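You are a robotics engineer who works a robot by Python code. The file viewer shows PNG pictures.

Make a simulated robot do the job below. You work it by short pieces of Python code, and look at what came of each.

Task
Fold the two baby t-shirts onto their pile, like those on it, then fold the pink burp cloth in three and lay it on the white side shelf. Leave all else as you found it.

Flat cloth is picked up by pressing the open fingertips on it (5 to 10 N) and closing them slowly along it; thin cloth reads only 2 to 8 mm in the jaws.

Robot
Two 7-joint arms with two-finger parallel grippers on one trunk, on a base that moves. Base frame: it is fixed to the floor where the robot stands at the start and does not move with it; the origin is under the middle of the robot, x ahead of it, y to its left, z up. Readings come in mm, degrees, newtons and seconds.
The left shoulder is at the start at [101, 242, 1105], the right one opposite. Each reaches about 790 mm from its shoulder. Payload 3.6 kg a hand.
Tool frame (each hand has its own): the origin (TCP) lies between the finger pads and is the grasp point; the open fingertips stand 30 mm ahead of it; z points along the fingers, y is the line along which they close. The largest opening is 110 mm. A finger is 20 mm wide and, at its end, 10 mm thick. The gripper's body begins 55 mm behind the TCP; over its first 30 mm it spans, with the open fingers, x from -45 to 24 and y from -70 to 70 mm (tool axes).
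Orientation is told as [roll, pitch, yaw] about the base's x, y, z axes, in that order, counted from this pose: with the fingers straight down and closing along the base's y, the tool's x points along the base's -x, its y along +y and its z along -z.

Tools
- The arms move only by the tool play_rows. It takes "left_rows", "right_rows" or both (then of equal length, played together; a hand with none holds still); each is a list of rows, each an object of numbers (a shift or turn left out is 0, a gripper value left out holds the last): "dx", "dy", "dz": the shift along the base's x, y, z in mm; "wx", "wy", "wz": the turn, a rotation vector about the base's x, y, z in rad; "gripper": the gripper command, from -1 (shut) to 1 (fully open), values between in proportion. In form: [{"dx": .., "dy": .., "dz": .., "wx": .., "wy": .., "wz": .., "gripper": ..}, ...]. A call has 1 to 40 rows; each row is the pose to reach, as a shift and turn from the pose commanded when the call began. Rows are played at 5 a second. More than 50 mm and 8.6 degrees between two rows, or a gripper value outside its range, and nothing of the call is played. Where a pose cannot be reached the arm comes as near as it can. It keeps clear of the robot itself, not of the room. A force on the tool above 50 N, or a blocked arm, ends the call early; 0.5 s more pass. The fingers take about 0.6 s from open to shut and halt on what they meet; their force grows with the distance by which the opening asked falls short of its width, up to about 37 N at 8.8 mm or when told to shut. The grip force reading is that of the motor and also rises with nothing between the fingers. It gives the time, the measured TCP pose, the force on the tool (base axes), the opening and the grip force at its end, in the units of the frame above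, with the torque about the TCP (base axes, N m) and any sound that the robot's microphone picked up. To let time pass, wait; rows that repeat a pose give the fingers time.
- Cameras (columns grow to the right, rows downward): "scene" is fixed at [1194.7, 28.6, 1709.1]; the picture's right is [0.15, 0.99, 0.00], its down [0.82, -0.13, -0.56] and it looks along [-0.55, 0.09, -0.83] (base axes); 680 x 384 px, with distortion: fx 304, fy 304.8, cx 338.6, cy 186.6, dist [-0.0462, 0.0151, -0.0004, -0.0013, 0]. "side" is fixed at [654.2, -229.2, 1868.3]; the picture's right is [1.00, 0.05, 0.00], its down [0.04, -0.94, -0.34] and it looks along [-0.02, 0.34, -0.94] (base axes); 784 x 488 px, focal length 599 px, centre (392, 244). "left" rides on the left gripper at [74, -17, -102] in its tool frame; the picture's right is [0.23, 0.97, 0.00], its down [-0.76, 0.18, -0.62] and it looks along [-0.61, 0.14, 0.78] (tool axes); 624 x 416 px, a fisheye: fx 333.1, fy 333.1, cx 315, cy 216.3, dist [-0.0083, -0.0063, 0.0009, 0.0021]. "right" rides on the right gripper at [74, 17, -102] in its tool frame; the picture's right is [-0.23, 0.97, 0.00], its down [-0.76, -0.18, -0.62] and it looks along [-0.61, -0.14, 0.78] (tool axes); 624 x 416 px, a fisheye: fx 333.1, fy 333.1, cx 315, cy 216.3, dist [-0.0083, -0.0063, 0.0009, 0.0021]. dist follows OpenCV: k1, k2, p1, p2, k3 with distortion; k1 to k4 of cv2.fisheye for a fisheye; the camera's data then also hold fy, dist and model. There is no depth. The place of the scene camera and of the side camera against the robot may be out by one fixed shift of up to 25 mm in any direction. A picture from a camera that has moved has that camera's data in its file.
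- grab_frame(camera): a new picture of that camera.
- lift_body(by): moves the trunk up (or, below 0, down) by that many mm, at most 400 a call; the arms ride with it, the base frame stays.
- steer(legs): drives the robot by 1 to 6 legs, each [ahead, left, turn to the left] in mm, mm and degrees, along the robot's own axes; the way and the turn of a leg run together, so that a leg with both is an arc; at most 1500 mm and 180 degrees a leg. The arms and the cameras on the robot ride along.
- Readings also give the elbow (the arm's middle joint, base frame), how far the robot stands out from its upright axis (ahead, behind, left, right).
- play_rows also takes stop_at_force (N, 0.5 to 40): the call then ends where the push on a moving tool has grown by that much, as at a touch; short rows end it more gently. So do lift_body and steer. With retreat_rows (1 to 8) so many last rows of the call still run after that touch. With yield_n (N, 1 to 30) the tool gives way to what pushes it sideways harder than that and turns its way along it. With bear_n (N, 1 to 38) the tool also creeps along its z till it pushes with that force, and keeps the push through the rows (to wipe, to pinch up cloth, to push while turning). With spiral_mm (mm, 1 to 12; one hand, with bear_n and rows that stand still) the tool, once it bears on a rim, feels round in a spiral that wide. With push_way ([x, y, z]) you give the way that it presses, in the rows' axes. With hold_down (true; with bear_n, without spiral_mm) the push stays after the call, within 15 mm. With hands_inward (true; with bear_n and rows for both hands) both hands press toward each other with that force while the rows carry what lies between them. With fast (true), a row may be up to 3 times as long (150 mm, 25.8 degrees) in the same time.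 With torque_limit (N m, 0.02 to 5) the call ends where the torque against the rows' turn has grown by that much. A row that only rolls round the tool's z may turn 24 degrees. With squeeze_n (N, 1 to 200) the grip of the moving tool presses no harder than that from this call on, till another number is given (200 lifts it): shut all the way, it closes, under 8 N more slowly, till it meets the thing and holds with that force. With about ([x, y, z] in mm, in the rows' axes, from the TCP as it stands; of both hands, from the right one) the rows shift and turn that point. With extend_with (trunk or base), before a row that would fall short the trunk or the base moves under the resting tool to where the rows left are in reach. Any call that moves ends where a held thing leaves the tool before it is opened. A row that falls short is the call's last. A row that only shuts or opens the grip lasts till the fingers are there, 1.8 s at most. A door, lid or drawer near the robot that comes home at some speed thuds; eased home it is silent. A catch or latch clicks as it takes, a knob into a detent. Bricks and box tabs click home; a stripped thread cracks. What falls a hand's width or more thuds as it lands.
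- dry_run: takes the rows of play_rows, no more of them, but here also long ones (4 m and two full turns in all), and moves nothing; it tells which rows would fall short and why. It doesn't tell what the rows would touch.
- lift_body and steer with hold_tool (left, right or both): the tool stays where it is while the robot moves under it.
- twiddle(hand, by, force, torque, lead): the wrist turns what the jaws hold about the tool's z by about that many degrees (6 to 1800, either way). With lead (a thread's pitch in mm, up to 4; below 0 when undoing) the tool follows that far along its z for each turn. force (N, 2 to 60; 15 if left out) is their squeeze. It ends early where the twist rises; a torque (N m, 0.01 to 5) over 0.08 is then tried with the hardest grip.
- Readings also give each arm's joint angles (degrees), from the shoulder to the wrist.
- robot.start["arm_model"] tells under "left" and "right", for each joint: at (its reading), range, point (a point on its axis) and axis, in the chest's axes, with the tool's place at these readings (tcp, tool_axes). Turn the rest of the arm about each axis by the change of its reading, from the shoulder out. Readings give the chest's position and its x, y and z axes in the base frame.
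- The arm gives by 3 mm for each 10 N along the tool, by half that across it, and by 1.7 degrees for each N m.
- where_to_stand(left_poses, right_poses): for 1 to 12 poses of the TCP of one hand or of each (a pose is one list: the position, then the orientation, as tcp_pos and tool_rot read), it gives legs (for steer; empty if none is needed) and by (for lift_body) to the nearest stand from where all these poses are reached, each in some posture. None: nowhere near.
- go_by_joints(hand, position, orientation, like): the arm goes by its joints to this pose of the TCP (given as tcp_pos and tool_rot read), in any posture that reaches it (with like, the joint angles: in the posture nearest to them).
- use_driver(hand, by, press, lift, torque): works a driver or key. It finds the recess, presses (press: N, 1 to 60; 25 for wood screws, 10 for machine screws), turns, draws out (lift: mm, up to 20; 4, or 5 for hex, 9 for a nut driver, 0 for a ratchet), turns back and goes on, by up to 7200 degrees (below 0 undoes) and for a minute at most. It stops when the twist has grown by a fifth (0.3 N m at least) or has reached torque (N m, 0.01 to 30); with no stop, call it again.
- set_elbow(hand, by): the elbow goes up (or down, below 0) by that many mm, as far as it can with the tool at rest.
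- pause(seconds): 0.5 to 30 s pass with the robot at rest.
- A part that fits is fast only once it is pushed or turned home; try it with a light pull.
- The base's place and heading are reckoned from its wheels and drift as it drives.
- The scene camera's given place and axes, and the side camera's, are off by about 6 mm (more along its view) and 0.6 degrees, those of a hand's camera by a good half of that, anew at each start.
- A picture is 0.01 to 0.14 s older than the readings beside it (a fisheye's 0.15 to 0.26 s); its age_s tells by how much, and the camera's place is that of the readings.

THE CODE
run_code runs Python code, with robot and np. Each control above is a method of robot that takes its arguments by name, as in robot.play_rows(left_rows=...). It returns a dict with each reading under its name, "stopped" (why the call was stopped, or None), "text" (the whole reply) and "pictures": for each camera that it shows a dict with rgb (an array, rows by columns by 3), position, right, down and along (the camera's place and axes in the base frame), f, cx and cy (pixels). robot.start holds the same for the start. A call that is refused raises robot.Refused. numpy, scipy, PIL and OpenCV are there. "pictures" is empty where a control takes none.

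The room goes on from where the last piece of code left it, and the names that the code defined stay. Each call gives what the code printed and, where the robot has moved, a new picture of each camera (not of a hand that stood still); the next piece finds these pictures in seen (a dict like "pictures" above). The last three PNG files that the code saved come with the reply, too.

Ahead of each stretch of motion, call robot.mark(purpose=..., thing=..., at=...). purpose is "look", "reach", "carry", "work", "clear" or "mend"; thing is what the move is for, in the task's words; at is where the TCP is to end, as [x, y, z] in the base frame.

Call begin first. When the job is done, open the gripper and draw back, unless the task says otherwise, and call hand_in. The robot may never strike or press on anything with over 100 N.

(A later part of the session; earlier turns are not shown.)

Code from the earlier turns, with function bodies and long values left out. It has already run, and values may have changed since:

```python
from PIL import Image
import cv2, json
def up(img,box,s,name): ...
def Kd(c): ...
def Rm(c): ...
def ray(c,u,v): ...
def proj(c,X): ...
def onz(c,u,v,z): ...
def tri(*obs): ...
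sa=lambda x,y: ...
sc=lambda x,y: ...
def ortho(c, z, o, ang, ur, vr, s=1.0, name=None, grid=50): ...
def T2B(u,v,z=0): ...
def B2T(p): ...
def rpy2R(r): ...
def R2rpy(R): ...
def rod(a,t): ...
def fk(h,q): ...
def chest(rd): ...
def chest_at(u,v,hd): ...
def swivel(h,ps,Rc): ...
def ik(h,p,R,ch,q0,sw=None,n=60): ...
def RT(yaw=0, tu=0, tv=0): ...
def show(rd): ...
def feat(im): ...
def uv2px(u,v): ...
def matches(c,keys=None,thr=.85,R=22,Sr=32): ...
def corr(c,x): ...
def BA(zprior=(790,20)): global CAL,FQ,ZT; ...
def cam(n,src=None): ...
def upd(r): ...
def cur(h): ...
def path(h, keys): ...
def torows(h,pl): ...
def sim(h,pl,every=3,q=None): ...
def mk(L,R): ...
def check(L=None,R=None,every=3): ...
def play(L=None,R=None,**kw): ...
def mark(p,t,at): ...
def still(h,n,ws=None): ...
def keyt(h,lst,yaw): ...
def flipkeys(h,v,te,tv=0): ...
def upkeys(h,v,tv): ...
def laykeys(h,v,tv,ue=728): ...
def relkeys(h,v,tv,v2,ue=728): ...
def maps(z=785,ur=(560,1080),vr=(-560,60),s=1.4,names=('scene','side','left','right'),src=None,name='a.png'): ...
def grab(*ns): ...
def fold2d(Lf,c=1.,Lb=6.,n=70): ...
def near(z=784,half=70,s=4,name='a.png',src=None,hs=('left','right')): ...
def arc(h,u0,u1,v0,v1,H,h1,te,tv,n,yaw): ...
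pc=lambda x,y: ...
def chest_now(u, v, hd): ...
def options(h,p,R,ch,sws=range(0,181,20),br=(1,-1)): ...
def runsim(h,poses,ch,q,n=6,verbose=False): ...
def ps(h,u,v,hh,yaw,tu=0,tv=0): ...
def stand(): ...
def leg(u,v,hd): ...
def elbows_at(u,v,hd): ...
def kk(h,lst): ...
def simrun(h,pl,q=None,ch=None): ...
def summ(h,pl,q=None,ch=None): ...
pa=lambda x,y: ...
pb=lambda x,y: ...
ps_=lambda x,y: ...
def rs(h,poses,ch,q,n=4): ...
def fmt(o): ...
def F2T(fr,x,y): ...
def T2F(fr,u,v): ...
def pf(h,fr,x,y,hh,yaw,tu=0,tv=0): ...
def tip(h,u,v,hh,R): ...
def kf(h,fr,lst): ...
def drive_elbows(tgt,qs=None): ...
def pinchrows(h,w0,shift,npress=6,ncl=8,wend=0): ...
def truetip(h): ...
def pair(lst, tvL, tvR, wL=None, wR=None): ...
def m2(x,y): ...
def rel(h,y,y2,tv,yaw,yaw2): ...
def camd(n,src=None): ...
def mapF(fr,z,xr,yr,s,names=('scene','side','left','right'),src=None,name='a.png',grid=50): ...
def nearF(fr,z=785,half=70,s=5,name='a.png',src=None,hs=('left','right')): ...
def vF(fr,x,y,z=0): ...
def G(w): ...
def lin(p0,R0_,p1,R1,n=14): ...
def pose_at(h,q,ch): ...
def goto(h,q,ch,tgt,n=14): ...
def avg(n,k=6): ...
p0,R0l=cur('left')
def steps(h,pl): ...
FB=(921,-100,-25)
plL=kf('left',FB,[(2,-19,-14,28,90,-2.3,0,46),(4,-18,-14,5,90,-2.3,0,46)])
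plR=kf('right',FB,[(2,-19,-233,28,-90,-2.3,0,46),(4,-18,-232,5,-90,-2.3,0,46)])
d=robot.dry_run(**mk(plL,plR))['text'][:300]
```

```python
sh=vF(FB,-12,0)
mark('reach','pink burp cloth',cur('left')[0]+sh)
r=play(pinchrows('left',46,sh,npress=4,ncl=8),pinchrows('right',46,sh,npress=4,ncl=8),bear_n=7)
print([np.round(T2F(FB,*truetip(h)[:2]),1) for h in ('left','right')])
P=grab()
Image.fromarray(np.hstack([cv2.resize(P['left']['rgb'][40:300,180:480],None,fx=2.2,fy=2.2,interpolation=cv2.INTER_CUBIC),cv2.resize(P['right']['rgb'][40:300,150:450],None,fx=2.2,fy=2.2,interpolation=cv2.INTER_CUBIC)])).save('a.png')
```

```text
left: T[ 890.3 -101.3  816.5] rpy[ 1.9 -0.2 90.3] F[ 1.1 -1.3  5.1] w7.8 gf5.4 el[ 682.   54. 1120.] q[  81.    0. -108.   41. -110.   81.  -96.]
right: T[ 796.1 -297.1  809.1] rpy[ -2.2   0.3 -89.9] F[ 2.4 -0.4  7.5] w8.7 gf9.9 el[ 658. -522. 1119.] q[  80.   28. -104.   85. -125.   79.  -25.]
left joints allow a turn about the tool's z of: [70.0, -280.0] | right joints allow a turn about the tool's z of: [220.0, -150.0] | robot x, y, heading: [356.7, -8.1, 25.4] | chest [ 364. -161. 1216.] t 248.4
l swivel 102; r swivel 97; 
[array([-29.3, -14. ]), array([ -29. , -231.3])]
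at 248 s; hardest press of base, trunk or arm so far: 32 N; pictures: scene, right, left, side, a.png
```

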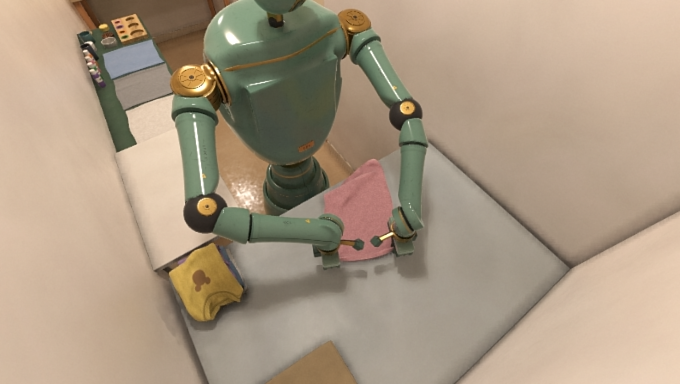

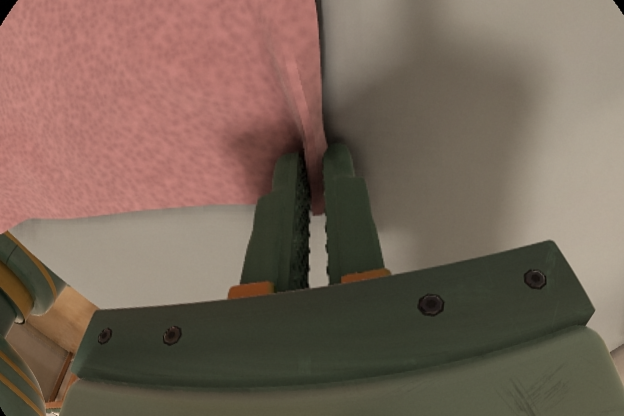

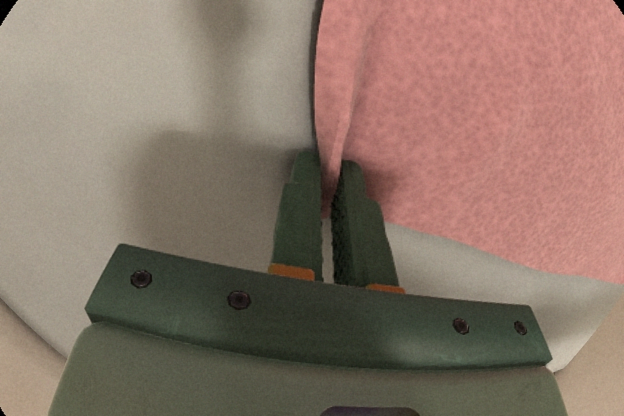

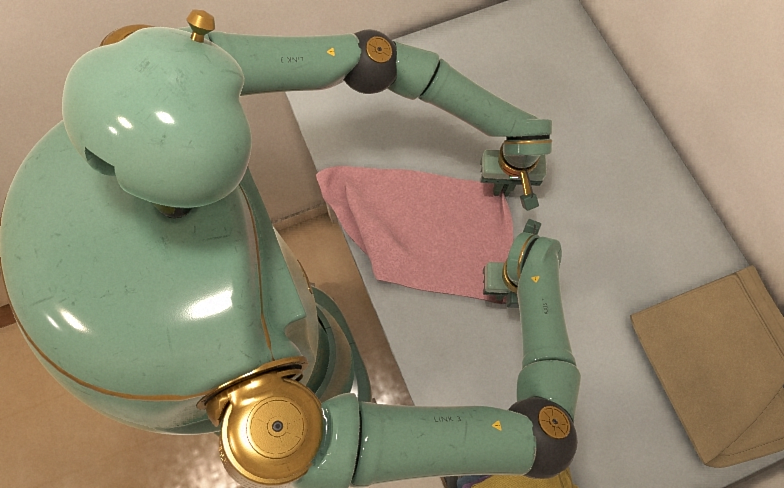

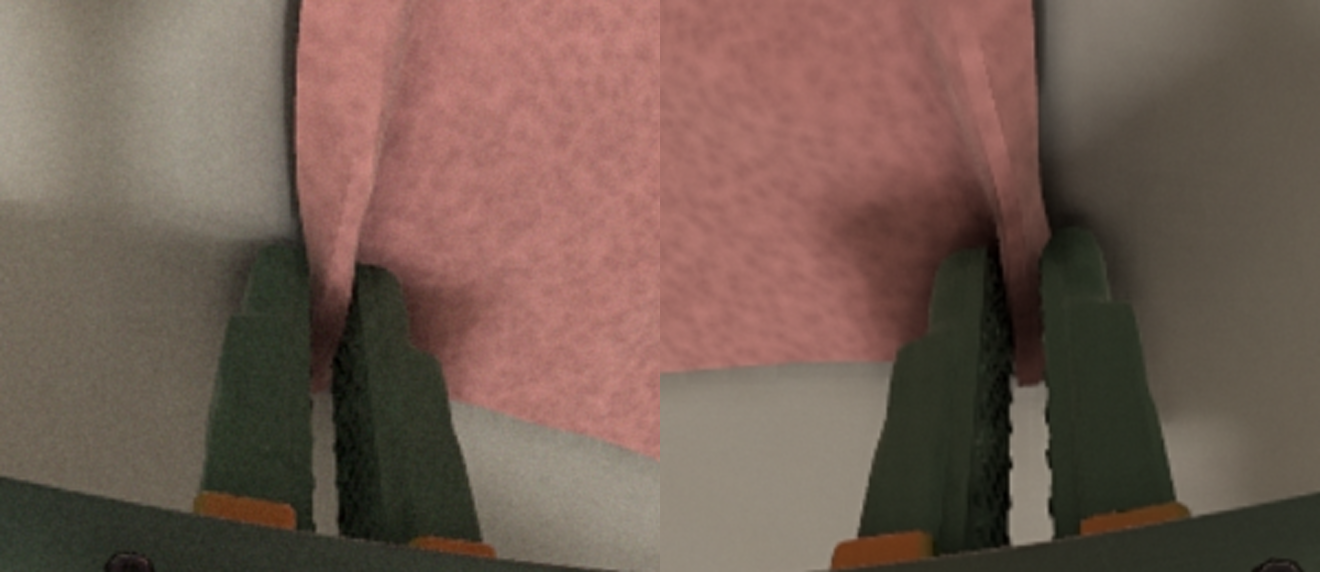

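```python
tl,tr=truetip('left'),truetip('right'); SEP=float(np.linalg.norm((tl-tr)[:2])); m=(tl+tr)/2; print(SEP,m.round())
lst=[(3,m[0],m[1],28,-25,0),(8,858,-196,170,-18,12),(13,895,-189,320,-7,27),(17,912,-184,385,0,33)]
plL,plR=pair(lst,[0]*4,[0]*4)
summ('left',plL); summ('right',plR); print(steps('left',plL),steps('right',plR))
d=robot.dry_run(**mk(plL,plR))['text'][:300]; print(d)
if 'every row' in d:
    mark('work','pink burp cloth',plR[-1][0])
    r=play(plL,plR)
    P=grab()
    up(P['scene']['rgb'],(250,130,480,360),4,'a.png')
    up(P['side']['rgb'],(400,60,700,360),3,'b.png')
```

```text
217.24223906077737 [ 843. -199.  783.]
left err 0 elbow v 60.0 182.0 zmin 1124.0 margins [47. 24. 39. 41. 39. 70. 78.] end [ 123.   23.  -99.   91. -125.   94.  -49.] sw 106
right err 0 elbow v -544.0 -523.0 zmin 1122.0 margins [ 48.  51.  41.  39.  34.  69. 121.] end [ 122.   31.  -99.   97. -126.   93.  -51.] sw 103
33.0 34.0
every row is in reach
left: T[ 895.4  -74.1 1193.7] rpy[-32.6   0.2 115.5] F[-0.1  0.5  0.2] w4.4 gf34.1 el[ 654.  180. 1340.] q[ 123.   24. -100.   92. -124.   93.  -48.]
right: T[ 893.3 -292.3 1184.9] rpy[ 33.   -0.4 -64.9] F[-0.7  0.4 -0.2] w3.9 gf37.6 el[ 641. -539. 1330.] q[ 122.   31. -100.   97. -126.   93.  -50.]
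left joints allow a turn about the tool's z of: [130.0, -240.0] | right joints allow a turn about the tool's z of: [240.0, -130.0] | robot x, y, heading: [356.7, -8.1, 25.4] | chest [ 365. -161. 1216.] t 252.3
l swivel 106; r swivel 104;
at 253 s; hardest press of base, trunk or arm so far: 32 N; pictures: scene, right, left, side, a.png, b.png
```

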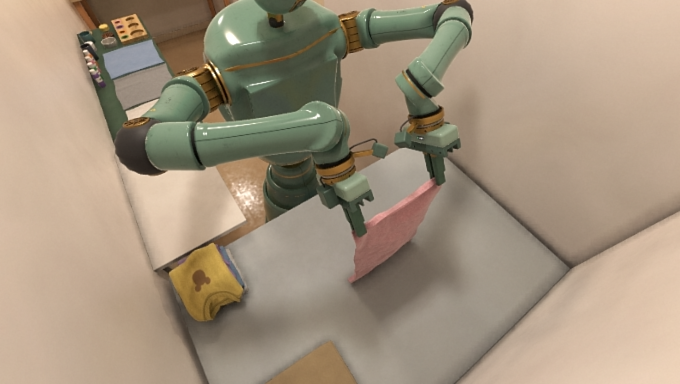

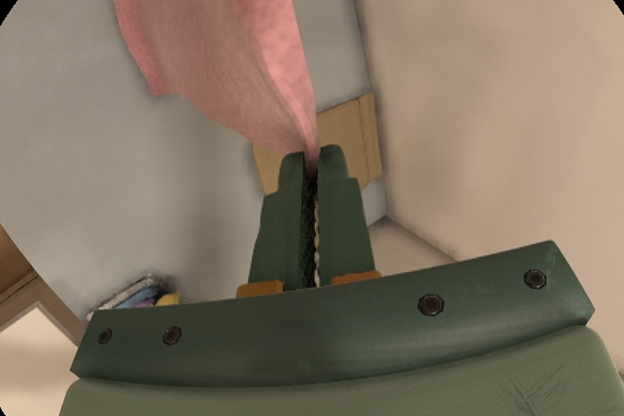

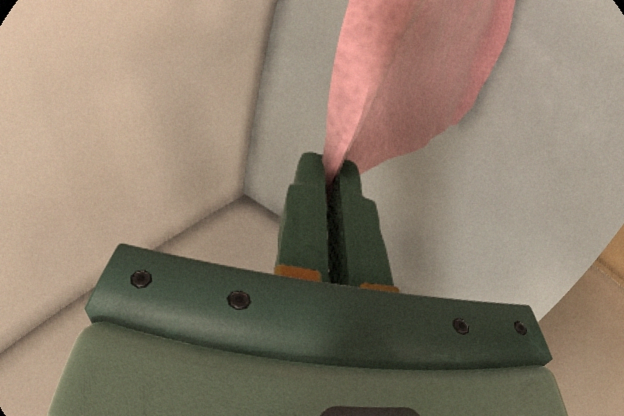

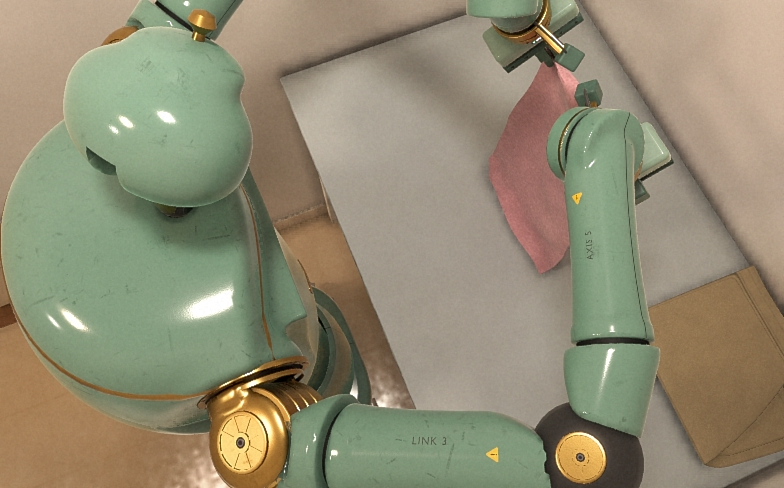

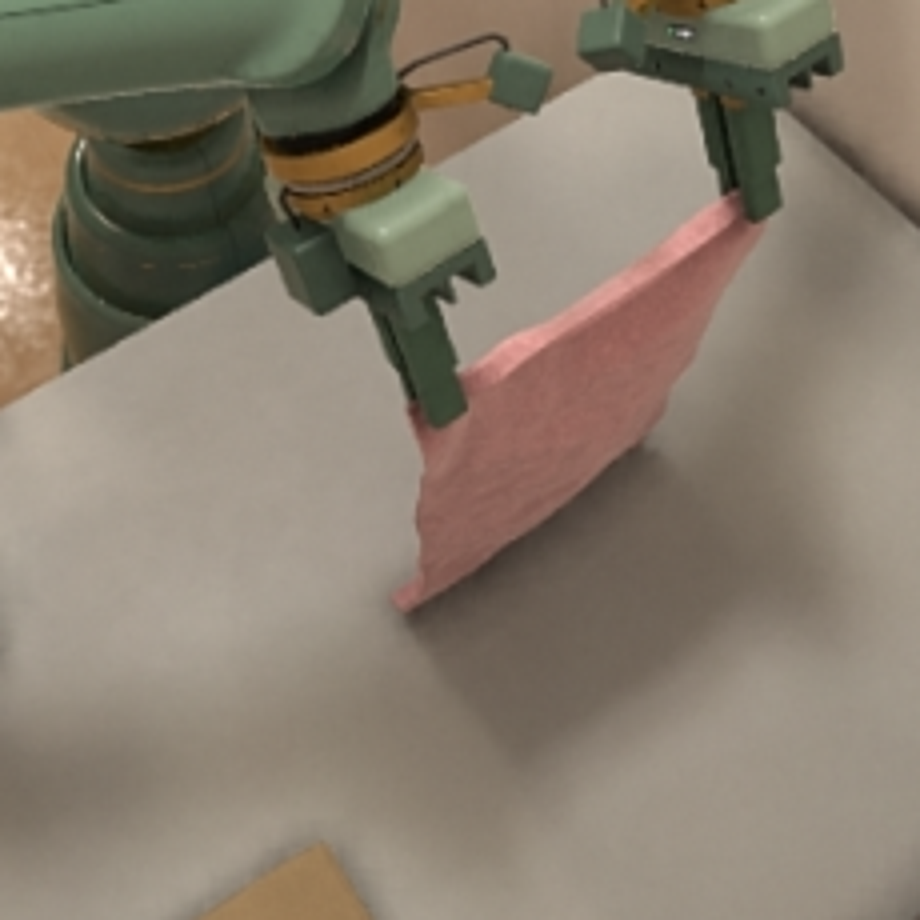

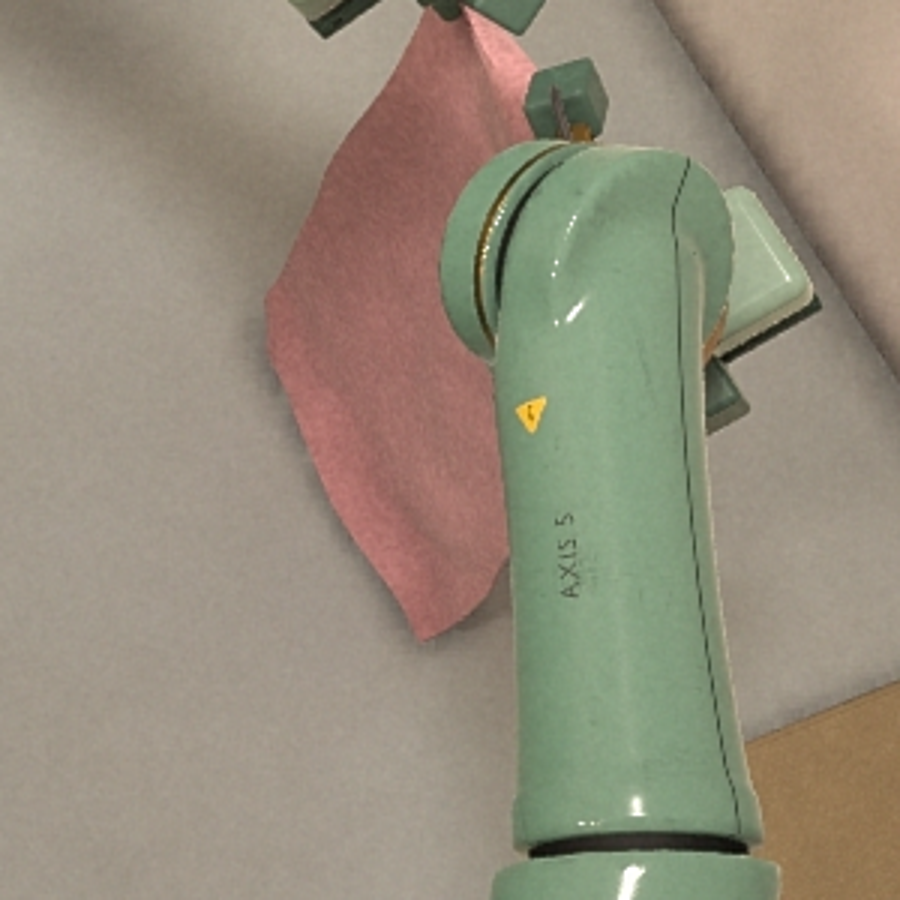

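```python
X,e=tri((cam('scene',P),348.2,280.2),(cam('side',P),540.9,273.2)); print(B2T(X).round(),np.round(e,1))
for n,px in (('side',(540.9,273.2)),('side',(489,160)),('side',(490,176)),('scene',(352.5,283)),('scene',(411.5,241.5)),('right',(154,96))):
    print(n,px,B2T(onz(cam(n,P),*px,785)).round())
maps(z=785,ur=(780,1020),vr=(-360,-20),s=2,src=P)
print(truetip('left'),truetip('right'))
```

```text
[ 886. -279.  780.] [0. 0.]
side (540.9, 273.2) [ 884. -279.  785.]
side (489, 160) [898. -25. 785.]
side (490, 176) [885. -59. 785.]
scene (352.5, 283) [ 901. -274.  785.]
scene (411.5, 241.5) [902. -35. 785.]
right (154, 96) [ 879. -290.  785.]
[ 910.7  -74.2 1167.9] [ 911.3 -292.6 1160.8]
at 253 s; hardest press of base, trunk or arm so far: 32 N; pictures: a.png
```

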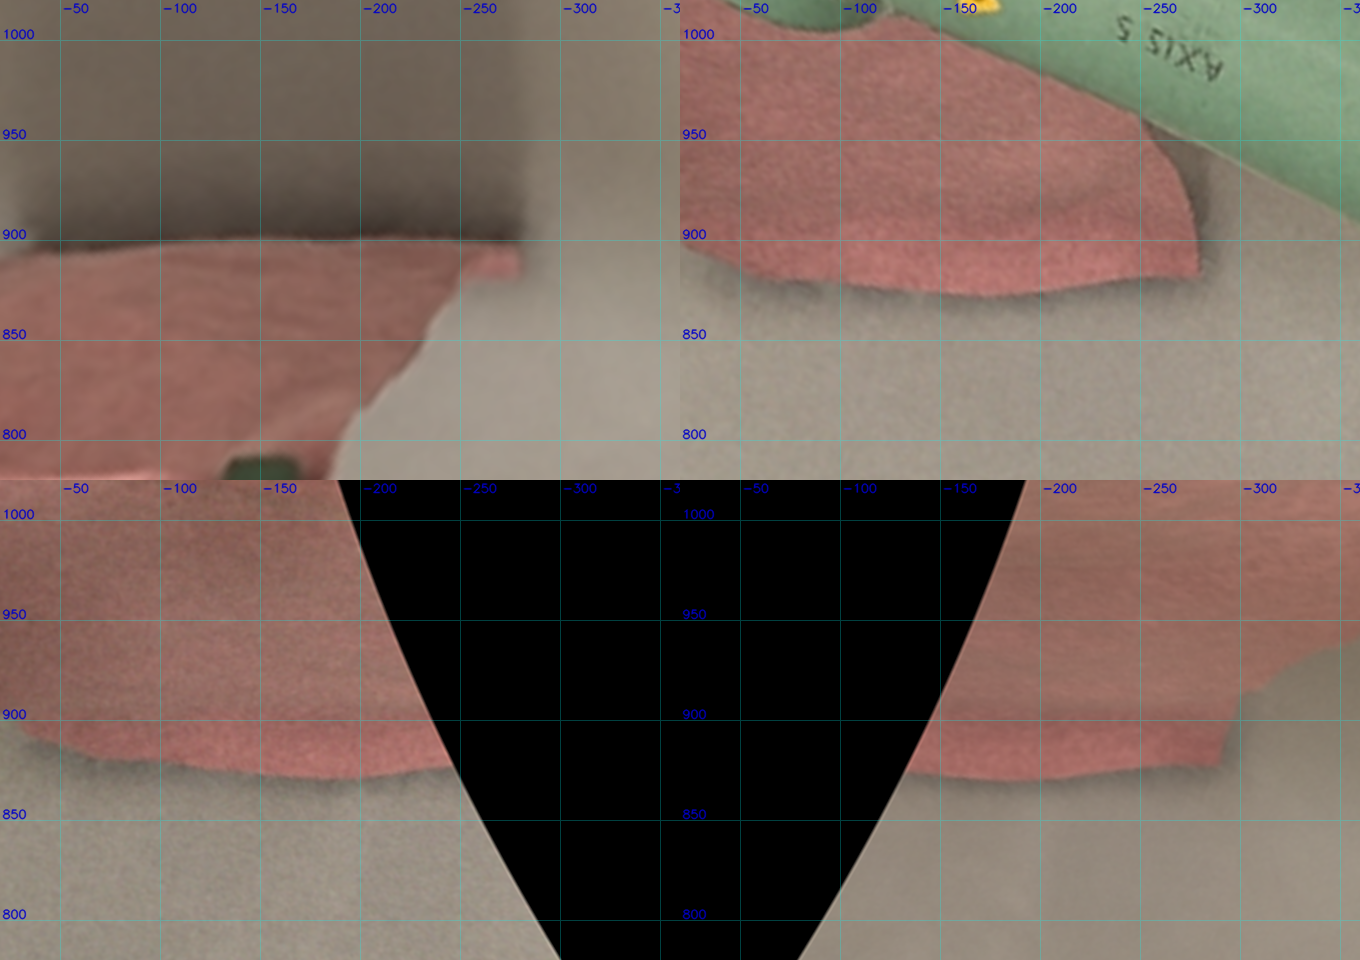

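```python
lst=[(3,926,-178,424,0,36),(6,908,-174,394,0,34),(10,826,-172,316,0,26),(14,738,-172,231,0,11),(19,650,-172,145,0,-3)]
plL,plR=pair(lst,[0]*5,[0]*5)
summ('left',plL); summ('right',plR); print(steps('left',plL),steps('right',plR))
d=robot.dry_run(**mk(plL,plR))['text'][:300]; print(d)
```

```text
left err 0 elbow v 174.0 220.0 zmin 1216.0 margins [ 44.  46.  42.  17.  38.  68. 120.] end [  99.   31. -105.  127. -122.   92.  -22.] sw 99
right err 0 elbow v -564.0 -528.0 zmin 1210.0 margins [ 45.  52.  41.  14.  37.  68. 119.] end [  98.   36. -106.  130. -124.   92.  -24.] sw 98
31.0 31.0
every row is in reach
at 253 s; hardest press of base, trunk or arm so far: 32 N; pictures: scene, side
```

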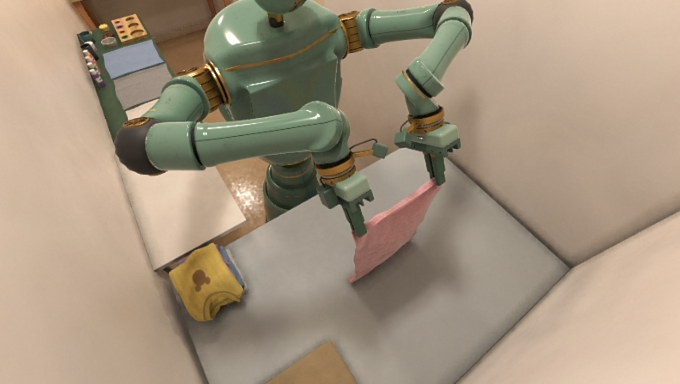

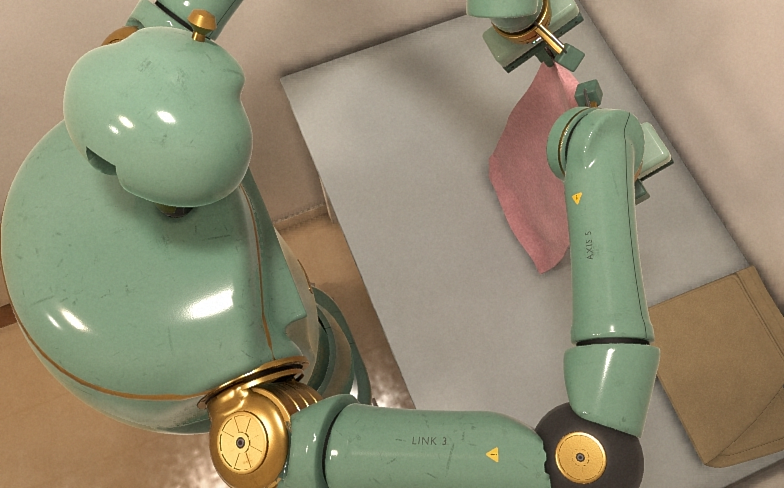

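```python
lst=[(3,936,-178,426,0,37),(7,900,-174,397,0,33),(11,822,-172,319,0,25),(15,736,-172,232,0,11),(20,650,-172,145,0,-3)]
plL,plR=pair(lst,[0]*5,[0]*5)
summ('left',plL); summ('right',plR)
d=robot.dry_run(**mk(plL,plR))['text'][:300]; print(d)
if 'every row' in d:
    mark('work','pink burp cloth',plR[-1][0])
    r=play(plL,plR)
    P=grab()
    maps(z=786,ur=(560,1000),vr=(-360,20),s=1.3,src=P)
    up(P['scene']['rgb'],(250,110,480,310),4.5,'b.png')
```

```text
left err 0 elbow v 171.0 220.0 zmin 1216.0 margins [ 44.  45.  42.  17.  40.  67. 119.] end [  99.   31. -105.  127. -122.   92.  -22.] sw 99
right err 0 elbow v -564.0 -524.0 zmin 1210.0 margins [ 45.  51.  41.  14.  38.  67. 118.] end [  98.   36. -106.  130. -124.   92.  -24.] sw 98
every row is in reach
left: T[652.  -63.4 959.7] rpy[  2.8   0.2 115.4] F[-0.1 -0.4 -0.2] w4.1 gf33.9 el[ 665.  220. 1212.] q[  98.   32. -105.  128. -123.   93.  -22.]
right: T[ 648.9 -281.2  953.5] rpy[ -3.    0.4 -64.7] F[-0.1 -0.4 -0.1] w3.9 gf37.2 el[ 652. -564. 1210.] q[  98.   36. -106.  130. -124.   92.  -23.]
left joints allow a turn about the tool's z of: [160.0, -220.0] | right joints allow a turn about the tool's z of: [230.0, -160.0] | robot x, y, heading: [356.7, -8.1, 25.4] | chest [ 365. -161. 1216.] t 257.7
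l swivel 98; r swivel 98;
at 259 s; hardest press of base, trunk or arm so far: 32 N; pictures: scene, right, left, side, a.png, b.png
```

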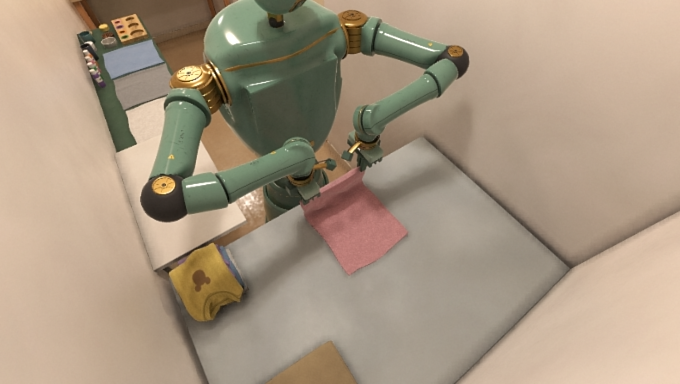

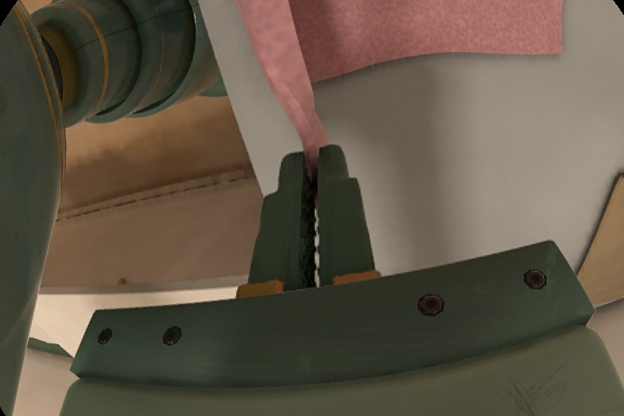

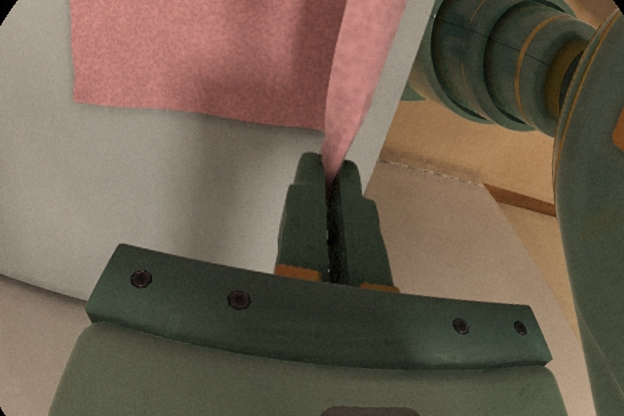

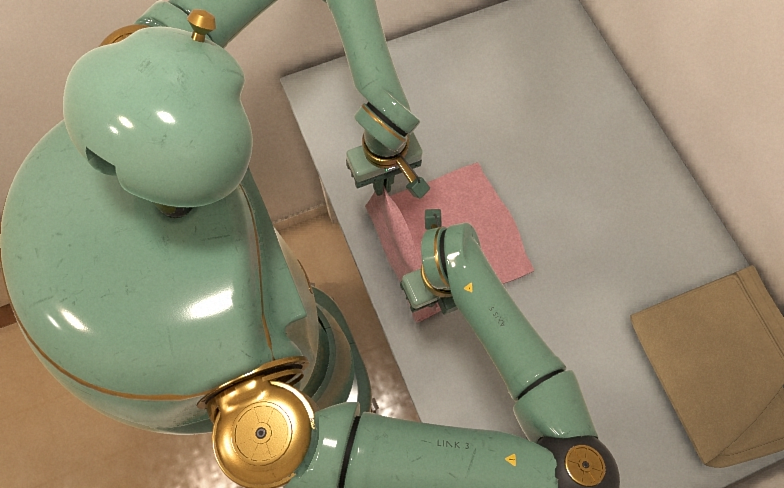

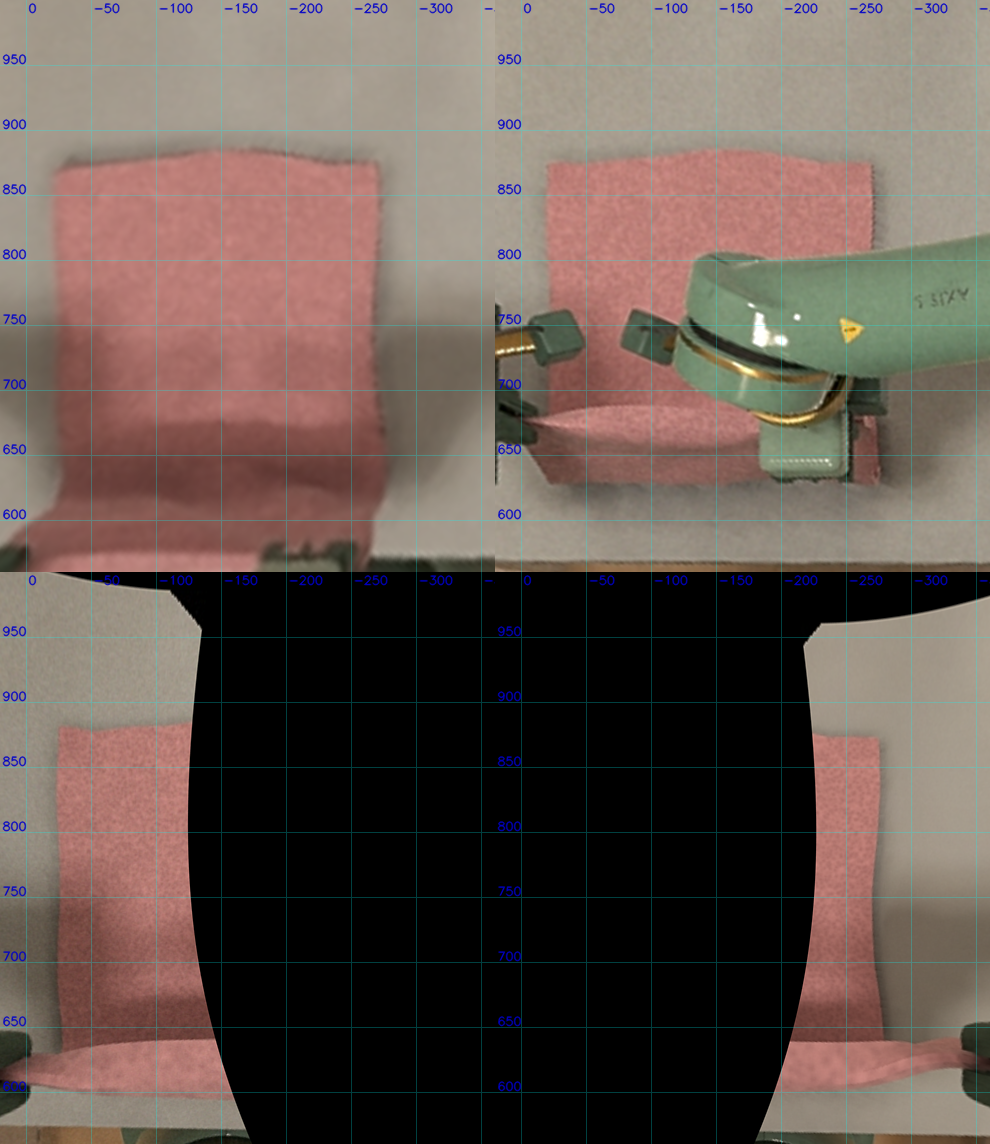

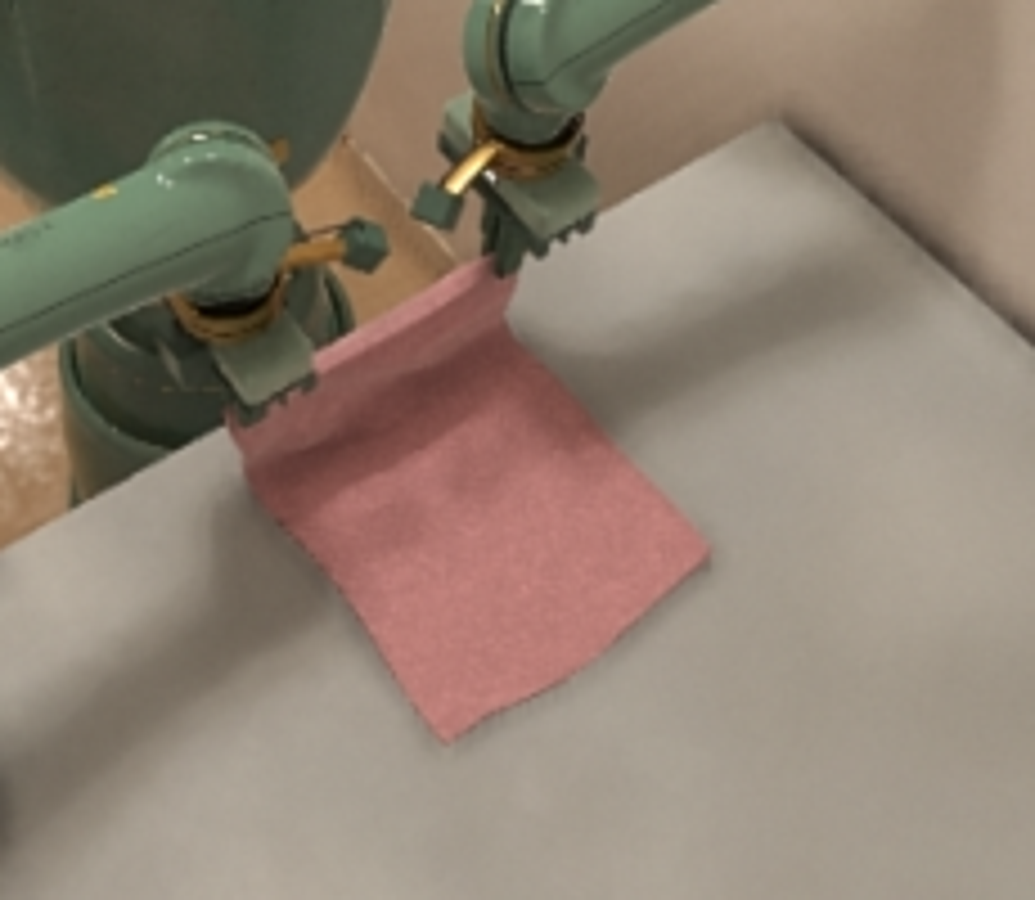

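```python
PA={n:avg(n,5) for n in ('scene','side','left','right')}
Image.fromarray(np.hstack([cv2.resize(PA['left']['rgb'][60:230,270:420],None,fx=4.5,fy=4.5,interpolation=cv2.INTER_CUBIC),cv2.resize(PA['right']['rgb'][60:230,230:380],None,fx=4.5,fy=4.5,interpolation=cv2.INTER_CUBIC)])).save('a.png')
up(PA['scene']['rgb'],(330,215,420,285),12,'b.png')
up(PA['side']['rgb'],(350,150,550,340),5.5,'c.png')
```

```text
at 259 s; hardest press of base, trunk or arm so far: 32 N; pictures: a.png, b.png, c.png
```

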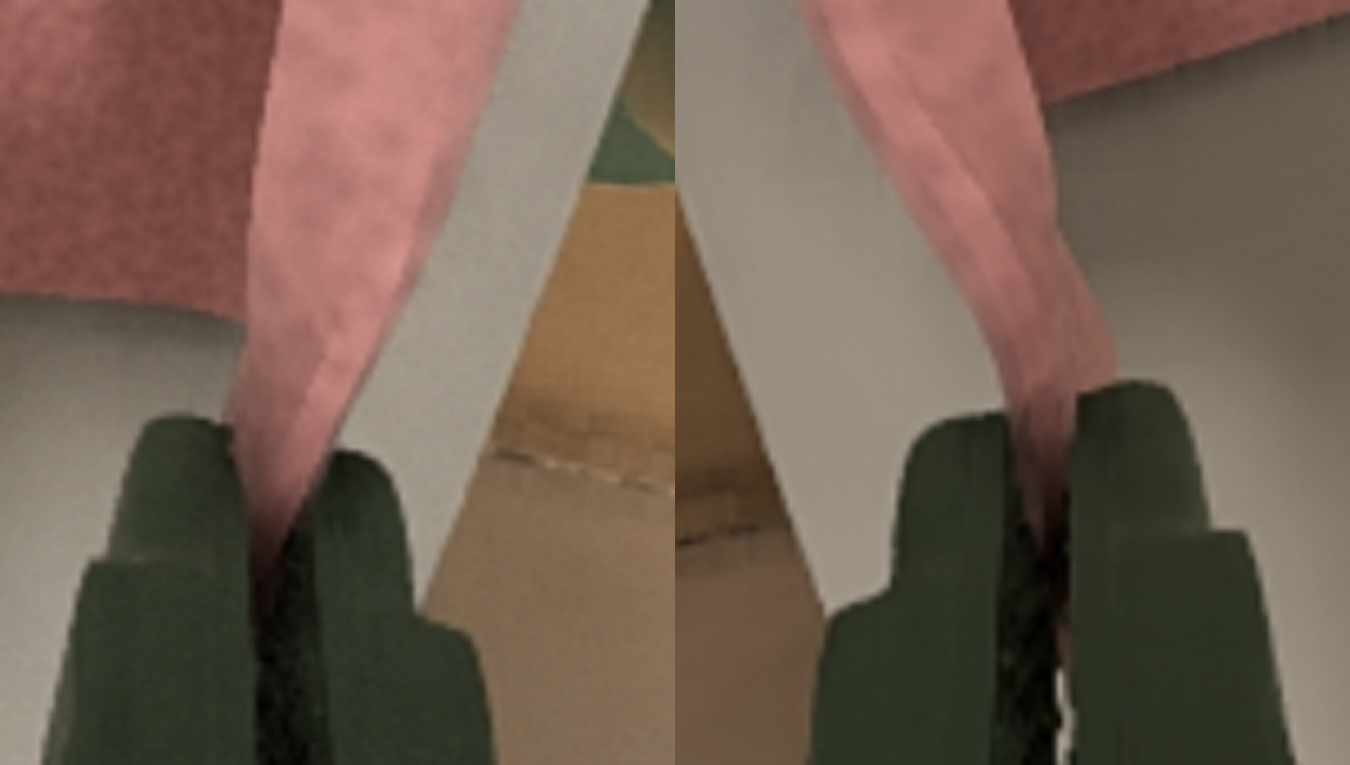

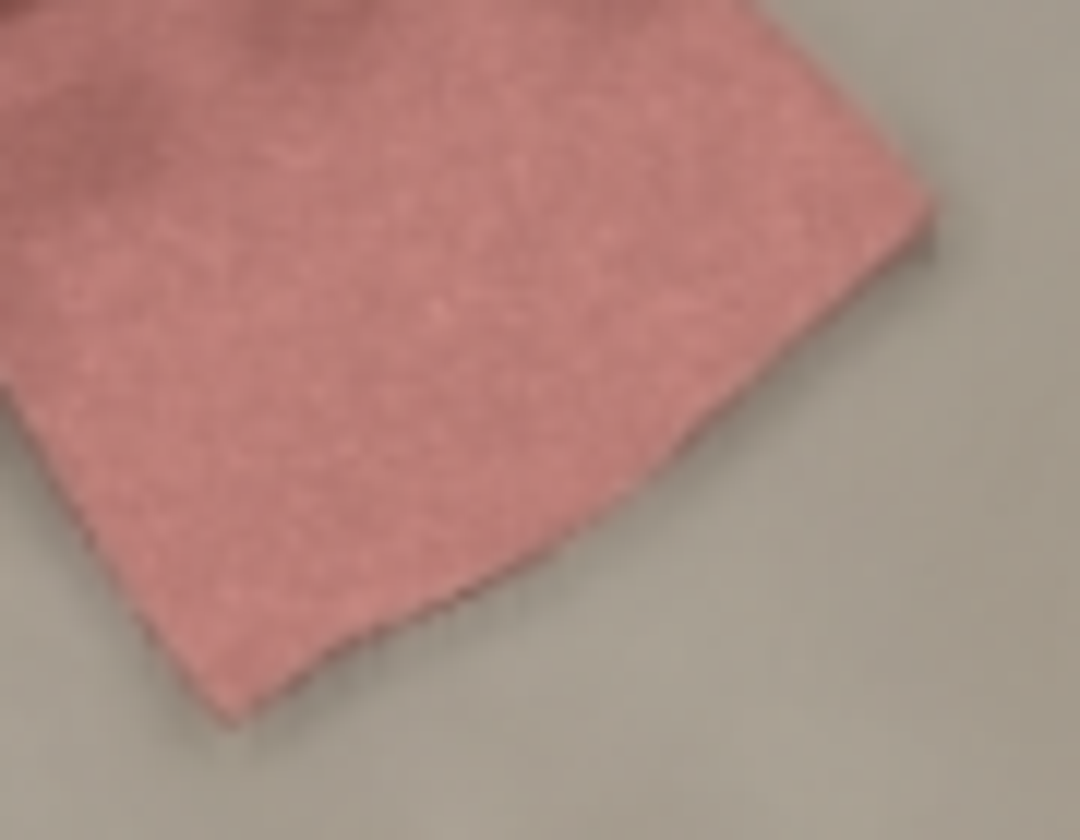

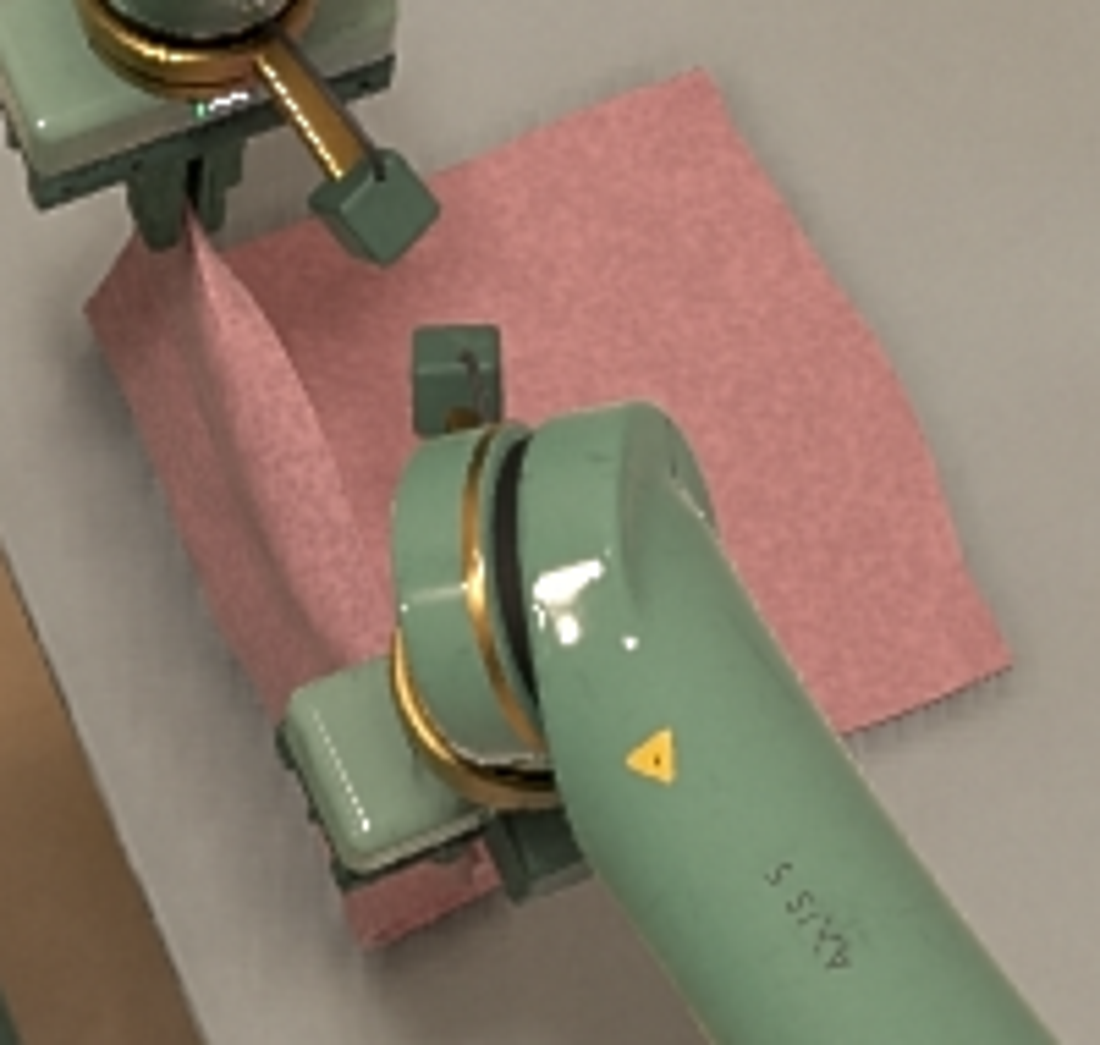

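```python
lst=[(3,664,-162,108,0,-7),(6,684,-153,58,0,-12),(10,696,-150,15,0,-14)]
plL,plR=pair(lst,[0]*3,[0]*3)
summ('left',plL); summ('right',plR)
d=robot.dry_run(**mk(plL,plR))['text'][:300]; print(d)
if 'every row' in d:
    mark('work','pink burp cloth',plR[-1][0])
    r=play(plL,plR)
    P=grab()
    maps(z=789,ur=(560,920),vr=(-320,20),s=1.6,src=P)
    up(P['scene']['rgb'],(280,150,430,290),6.5,'b.png')
```

```text
left err 0 elbow v 205.0 223.0 zmin 1138.0 margins [ 73.  51.  37.  19.  42.  72. 129.] end [  84.   28. -110.   99. -116.   83.  -43.] sw 100
right err 0 elbow v -559.0 -508.0 zmin 1130.0 margins [ 73.  48.  37.  17.  41.  73. 131.] end [  83.   25. -110.   97. -117.   83.  -41.] sw 99
every row is in reach
left: T[704.8 -40.9 829.8] rpy[ 13.7   0.  115.5] F[ 0.1 -0.7 -0.4] w4.4 gf33.9 el[ 661.  205. 1139.] q[  84.   28. -110.   99. -117.   83.  -42.]
right: T[ 701.1 -258.7  823.1] rpy[-14.2   0.2 -64.4] F[-0.1 -0.2  0.3] w3.9 gf37.4 el[ 667. -509. 1130.] q[  83.   25. -110.   97. -117.   83.  -41.]
left joints allow a turn about the tool's z of: [130.0, -240.0] | right joints allow a turn about the tool's z of: [240.0, -130.0] | robot x, y, heading: [356.7, -8.1, 25.4] | chest [ 365. -161. 1216.] t 261.4
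l swivel 100; r swivel 99;
at 261 s; hardest press of base, trunk or arm so far: 32 N; pictures: scene, right, left, side, a.png, b.png
```

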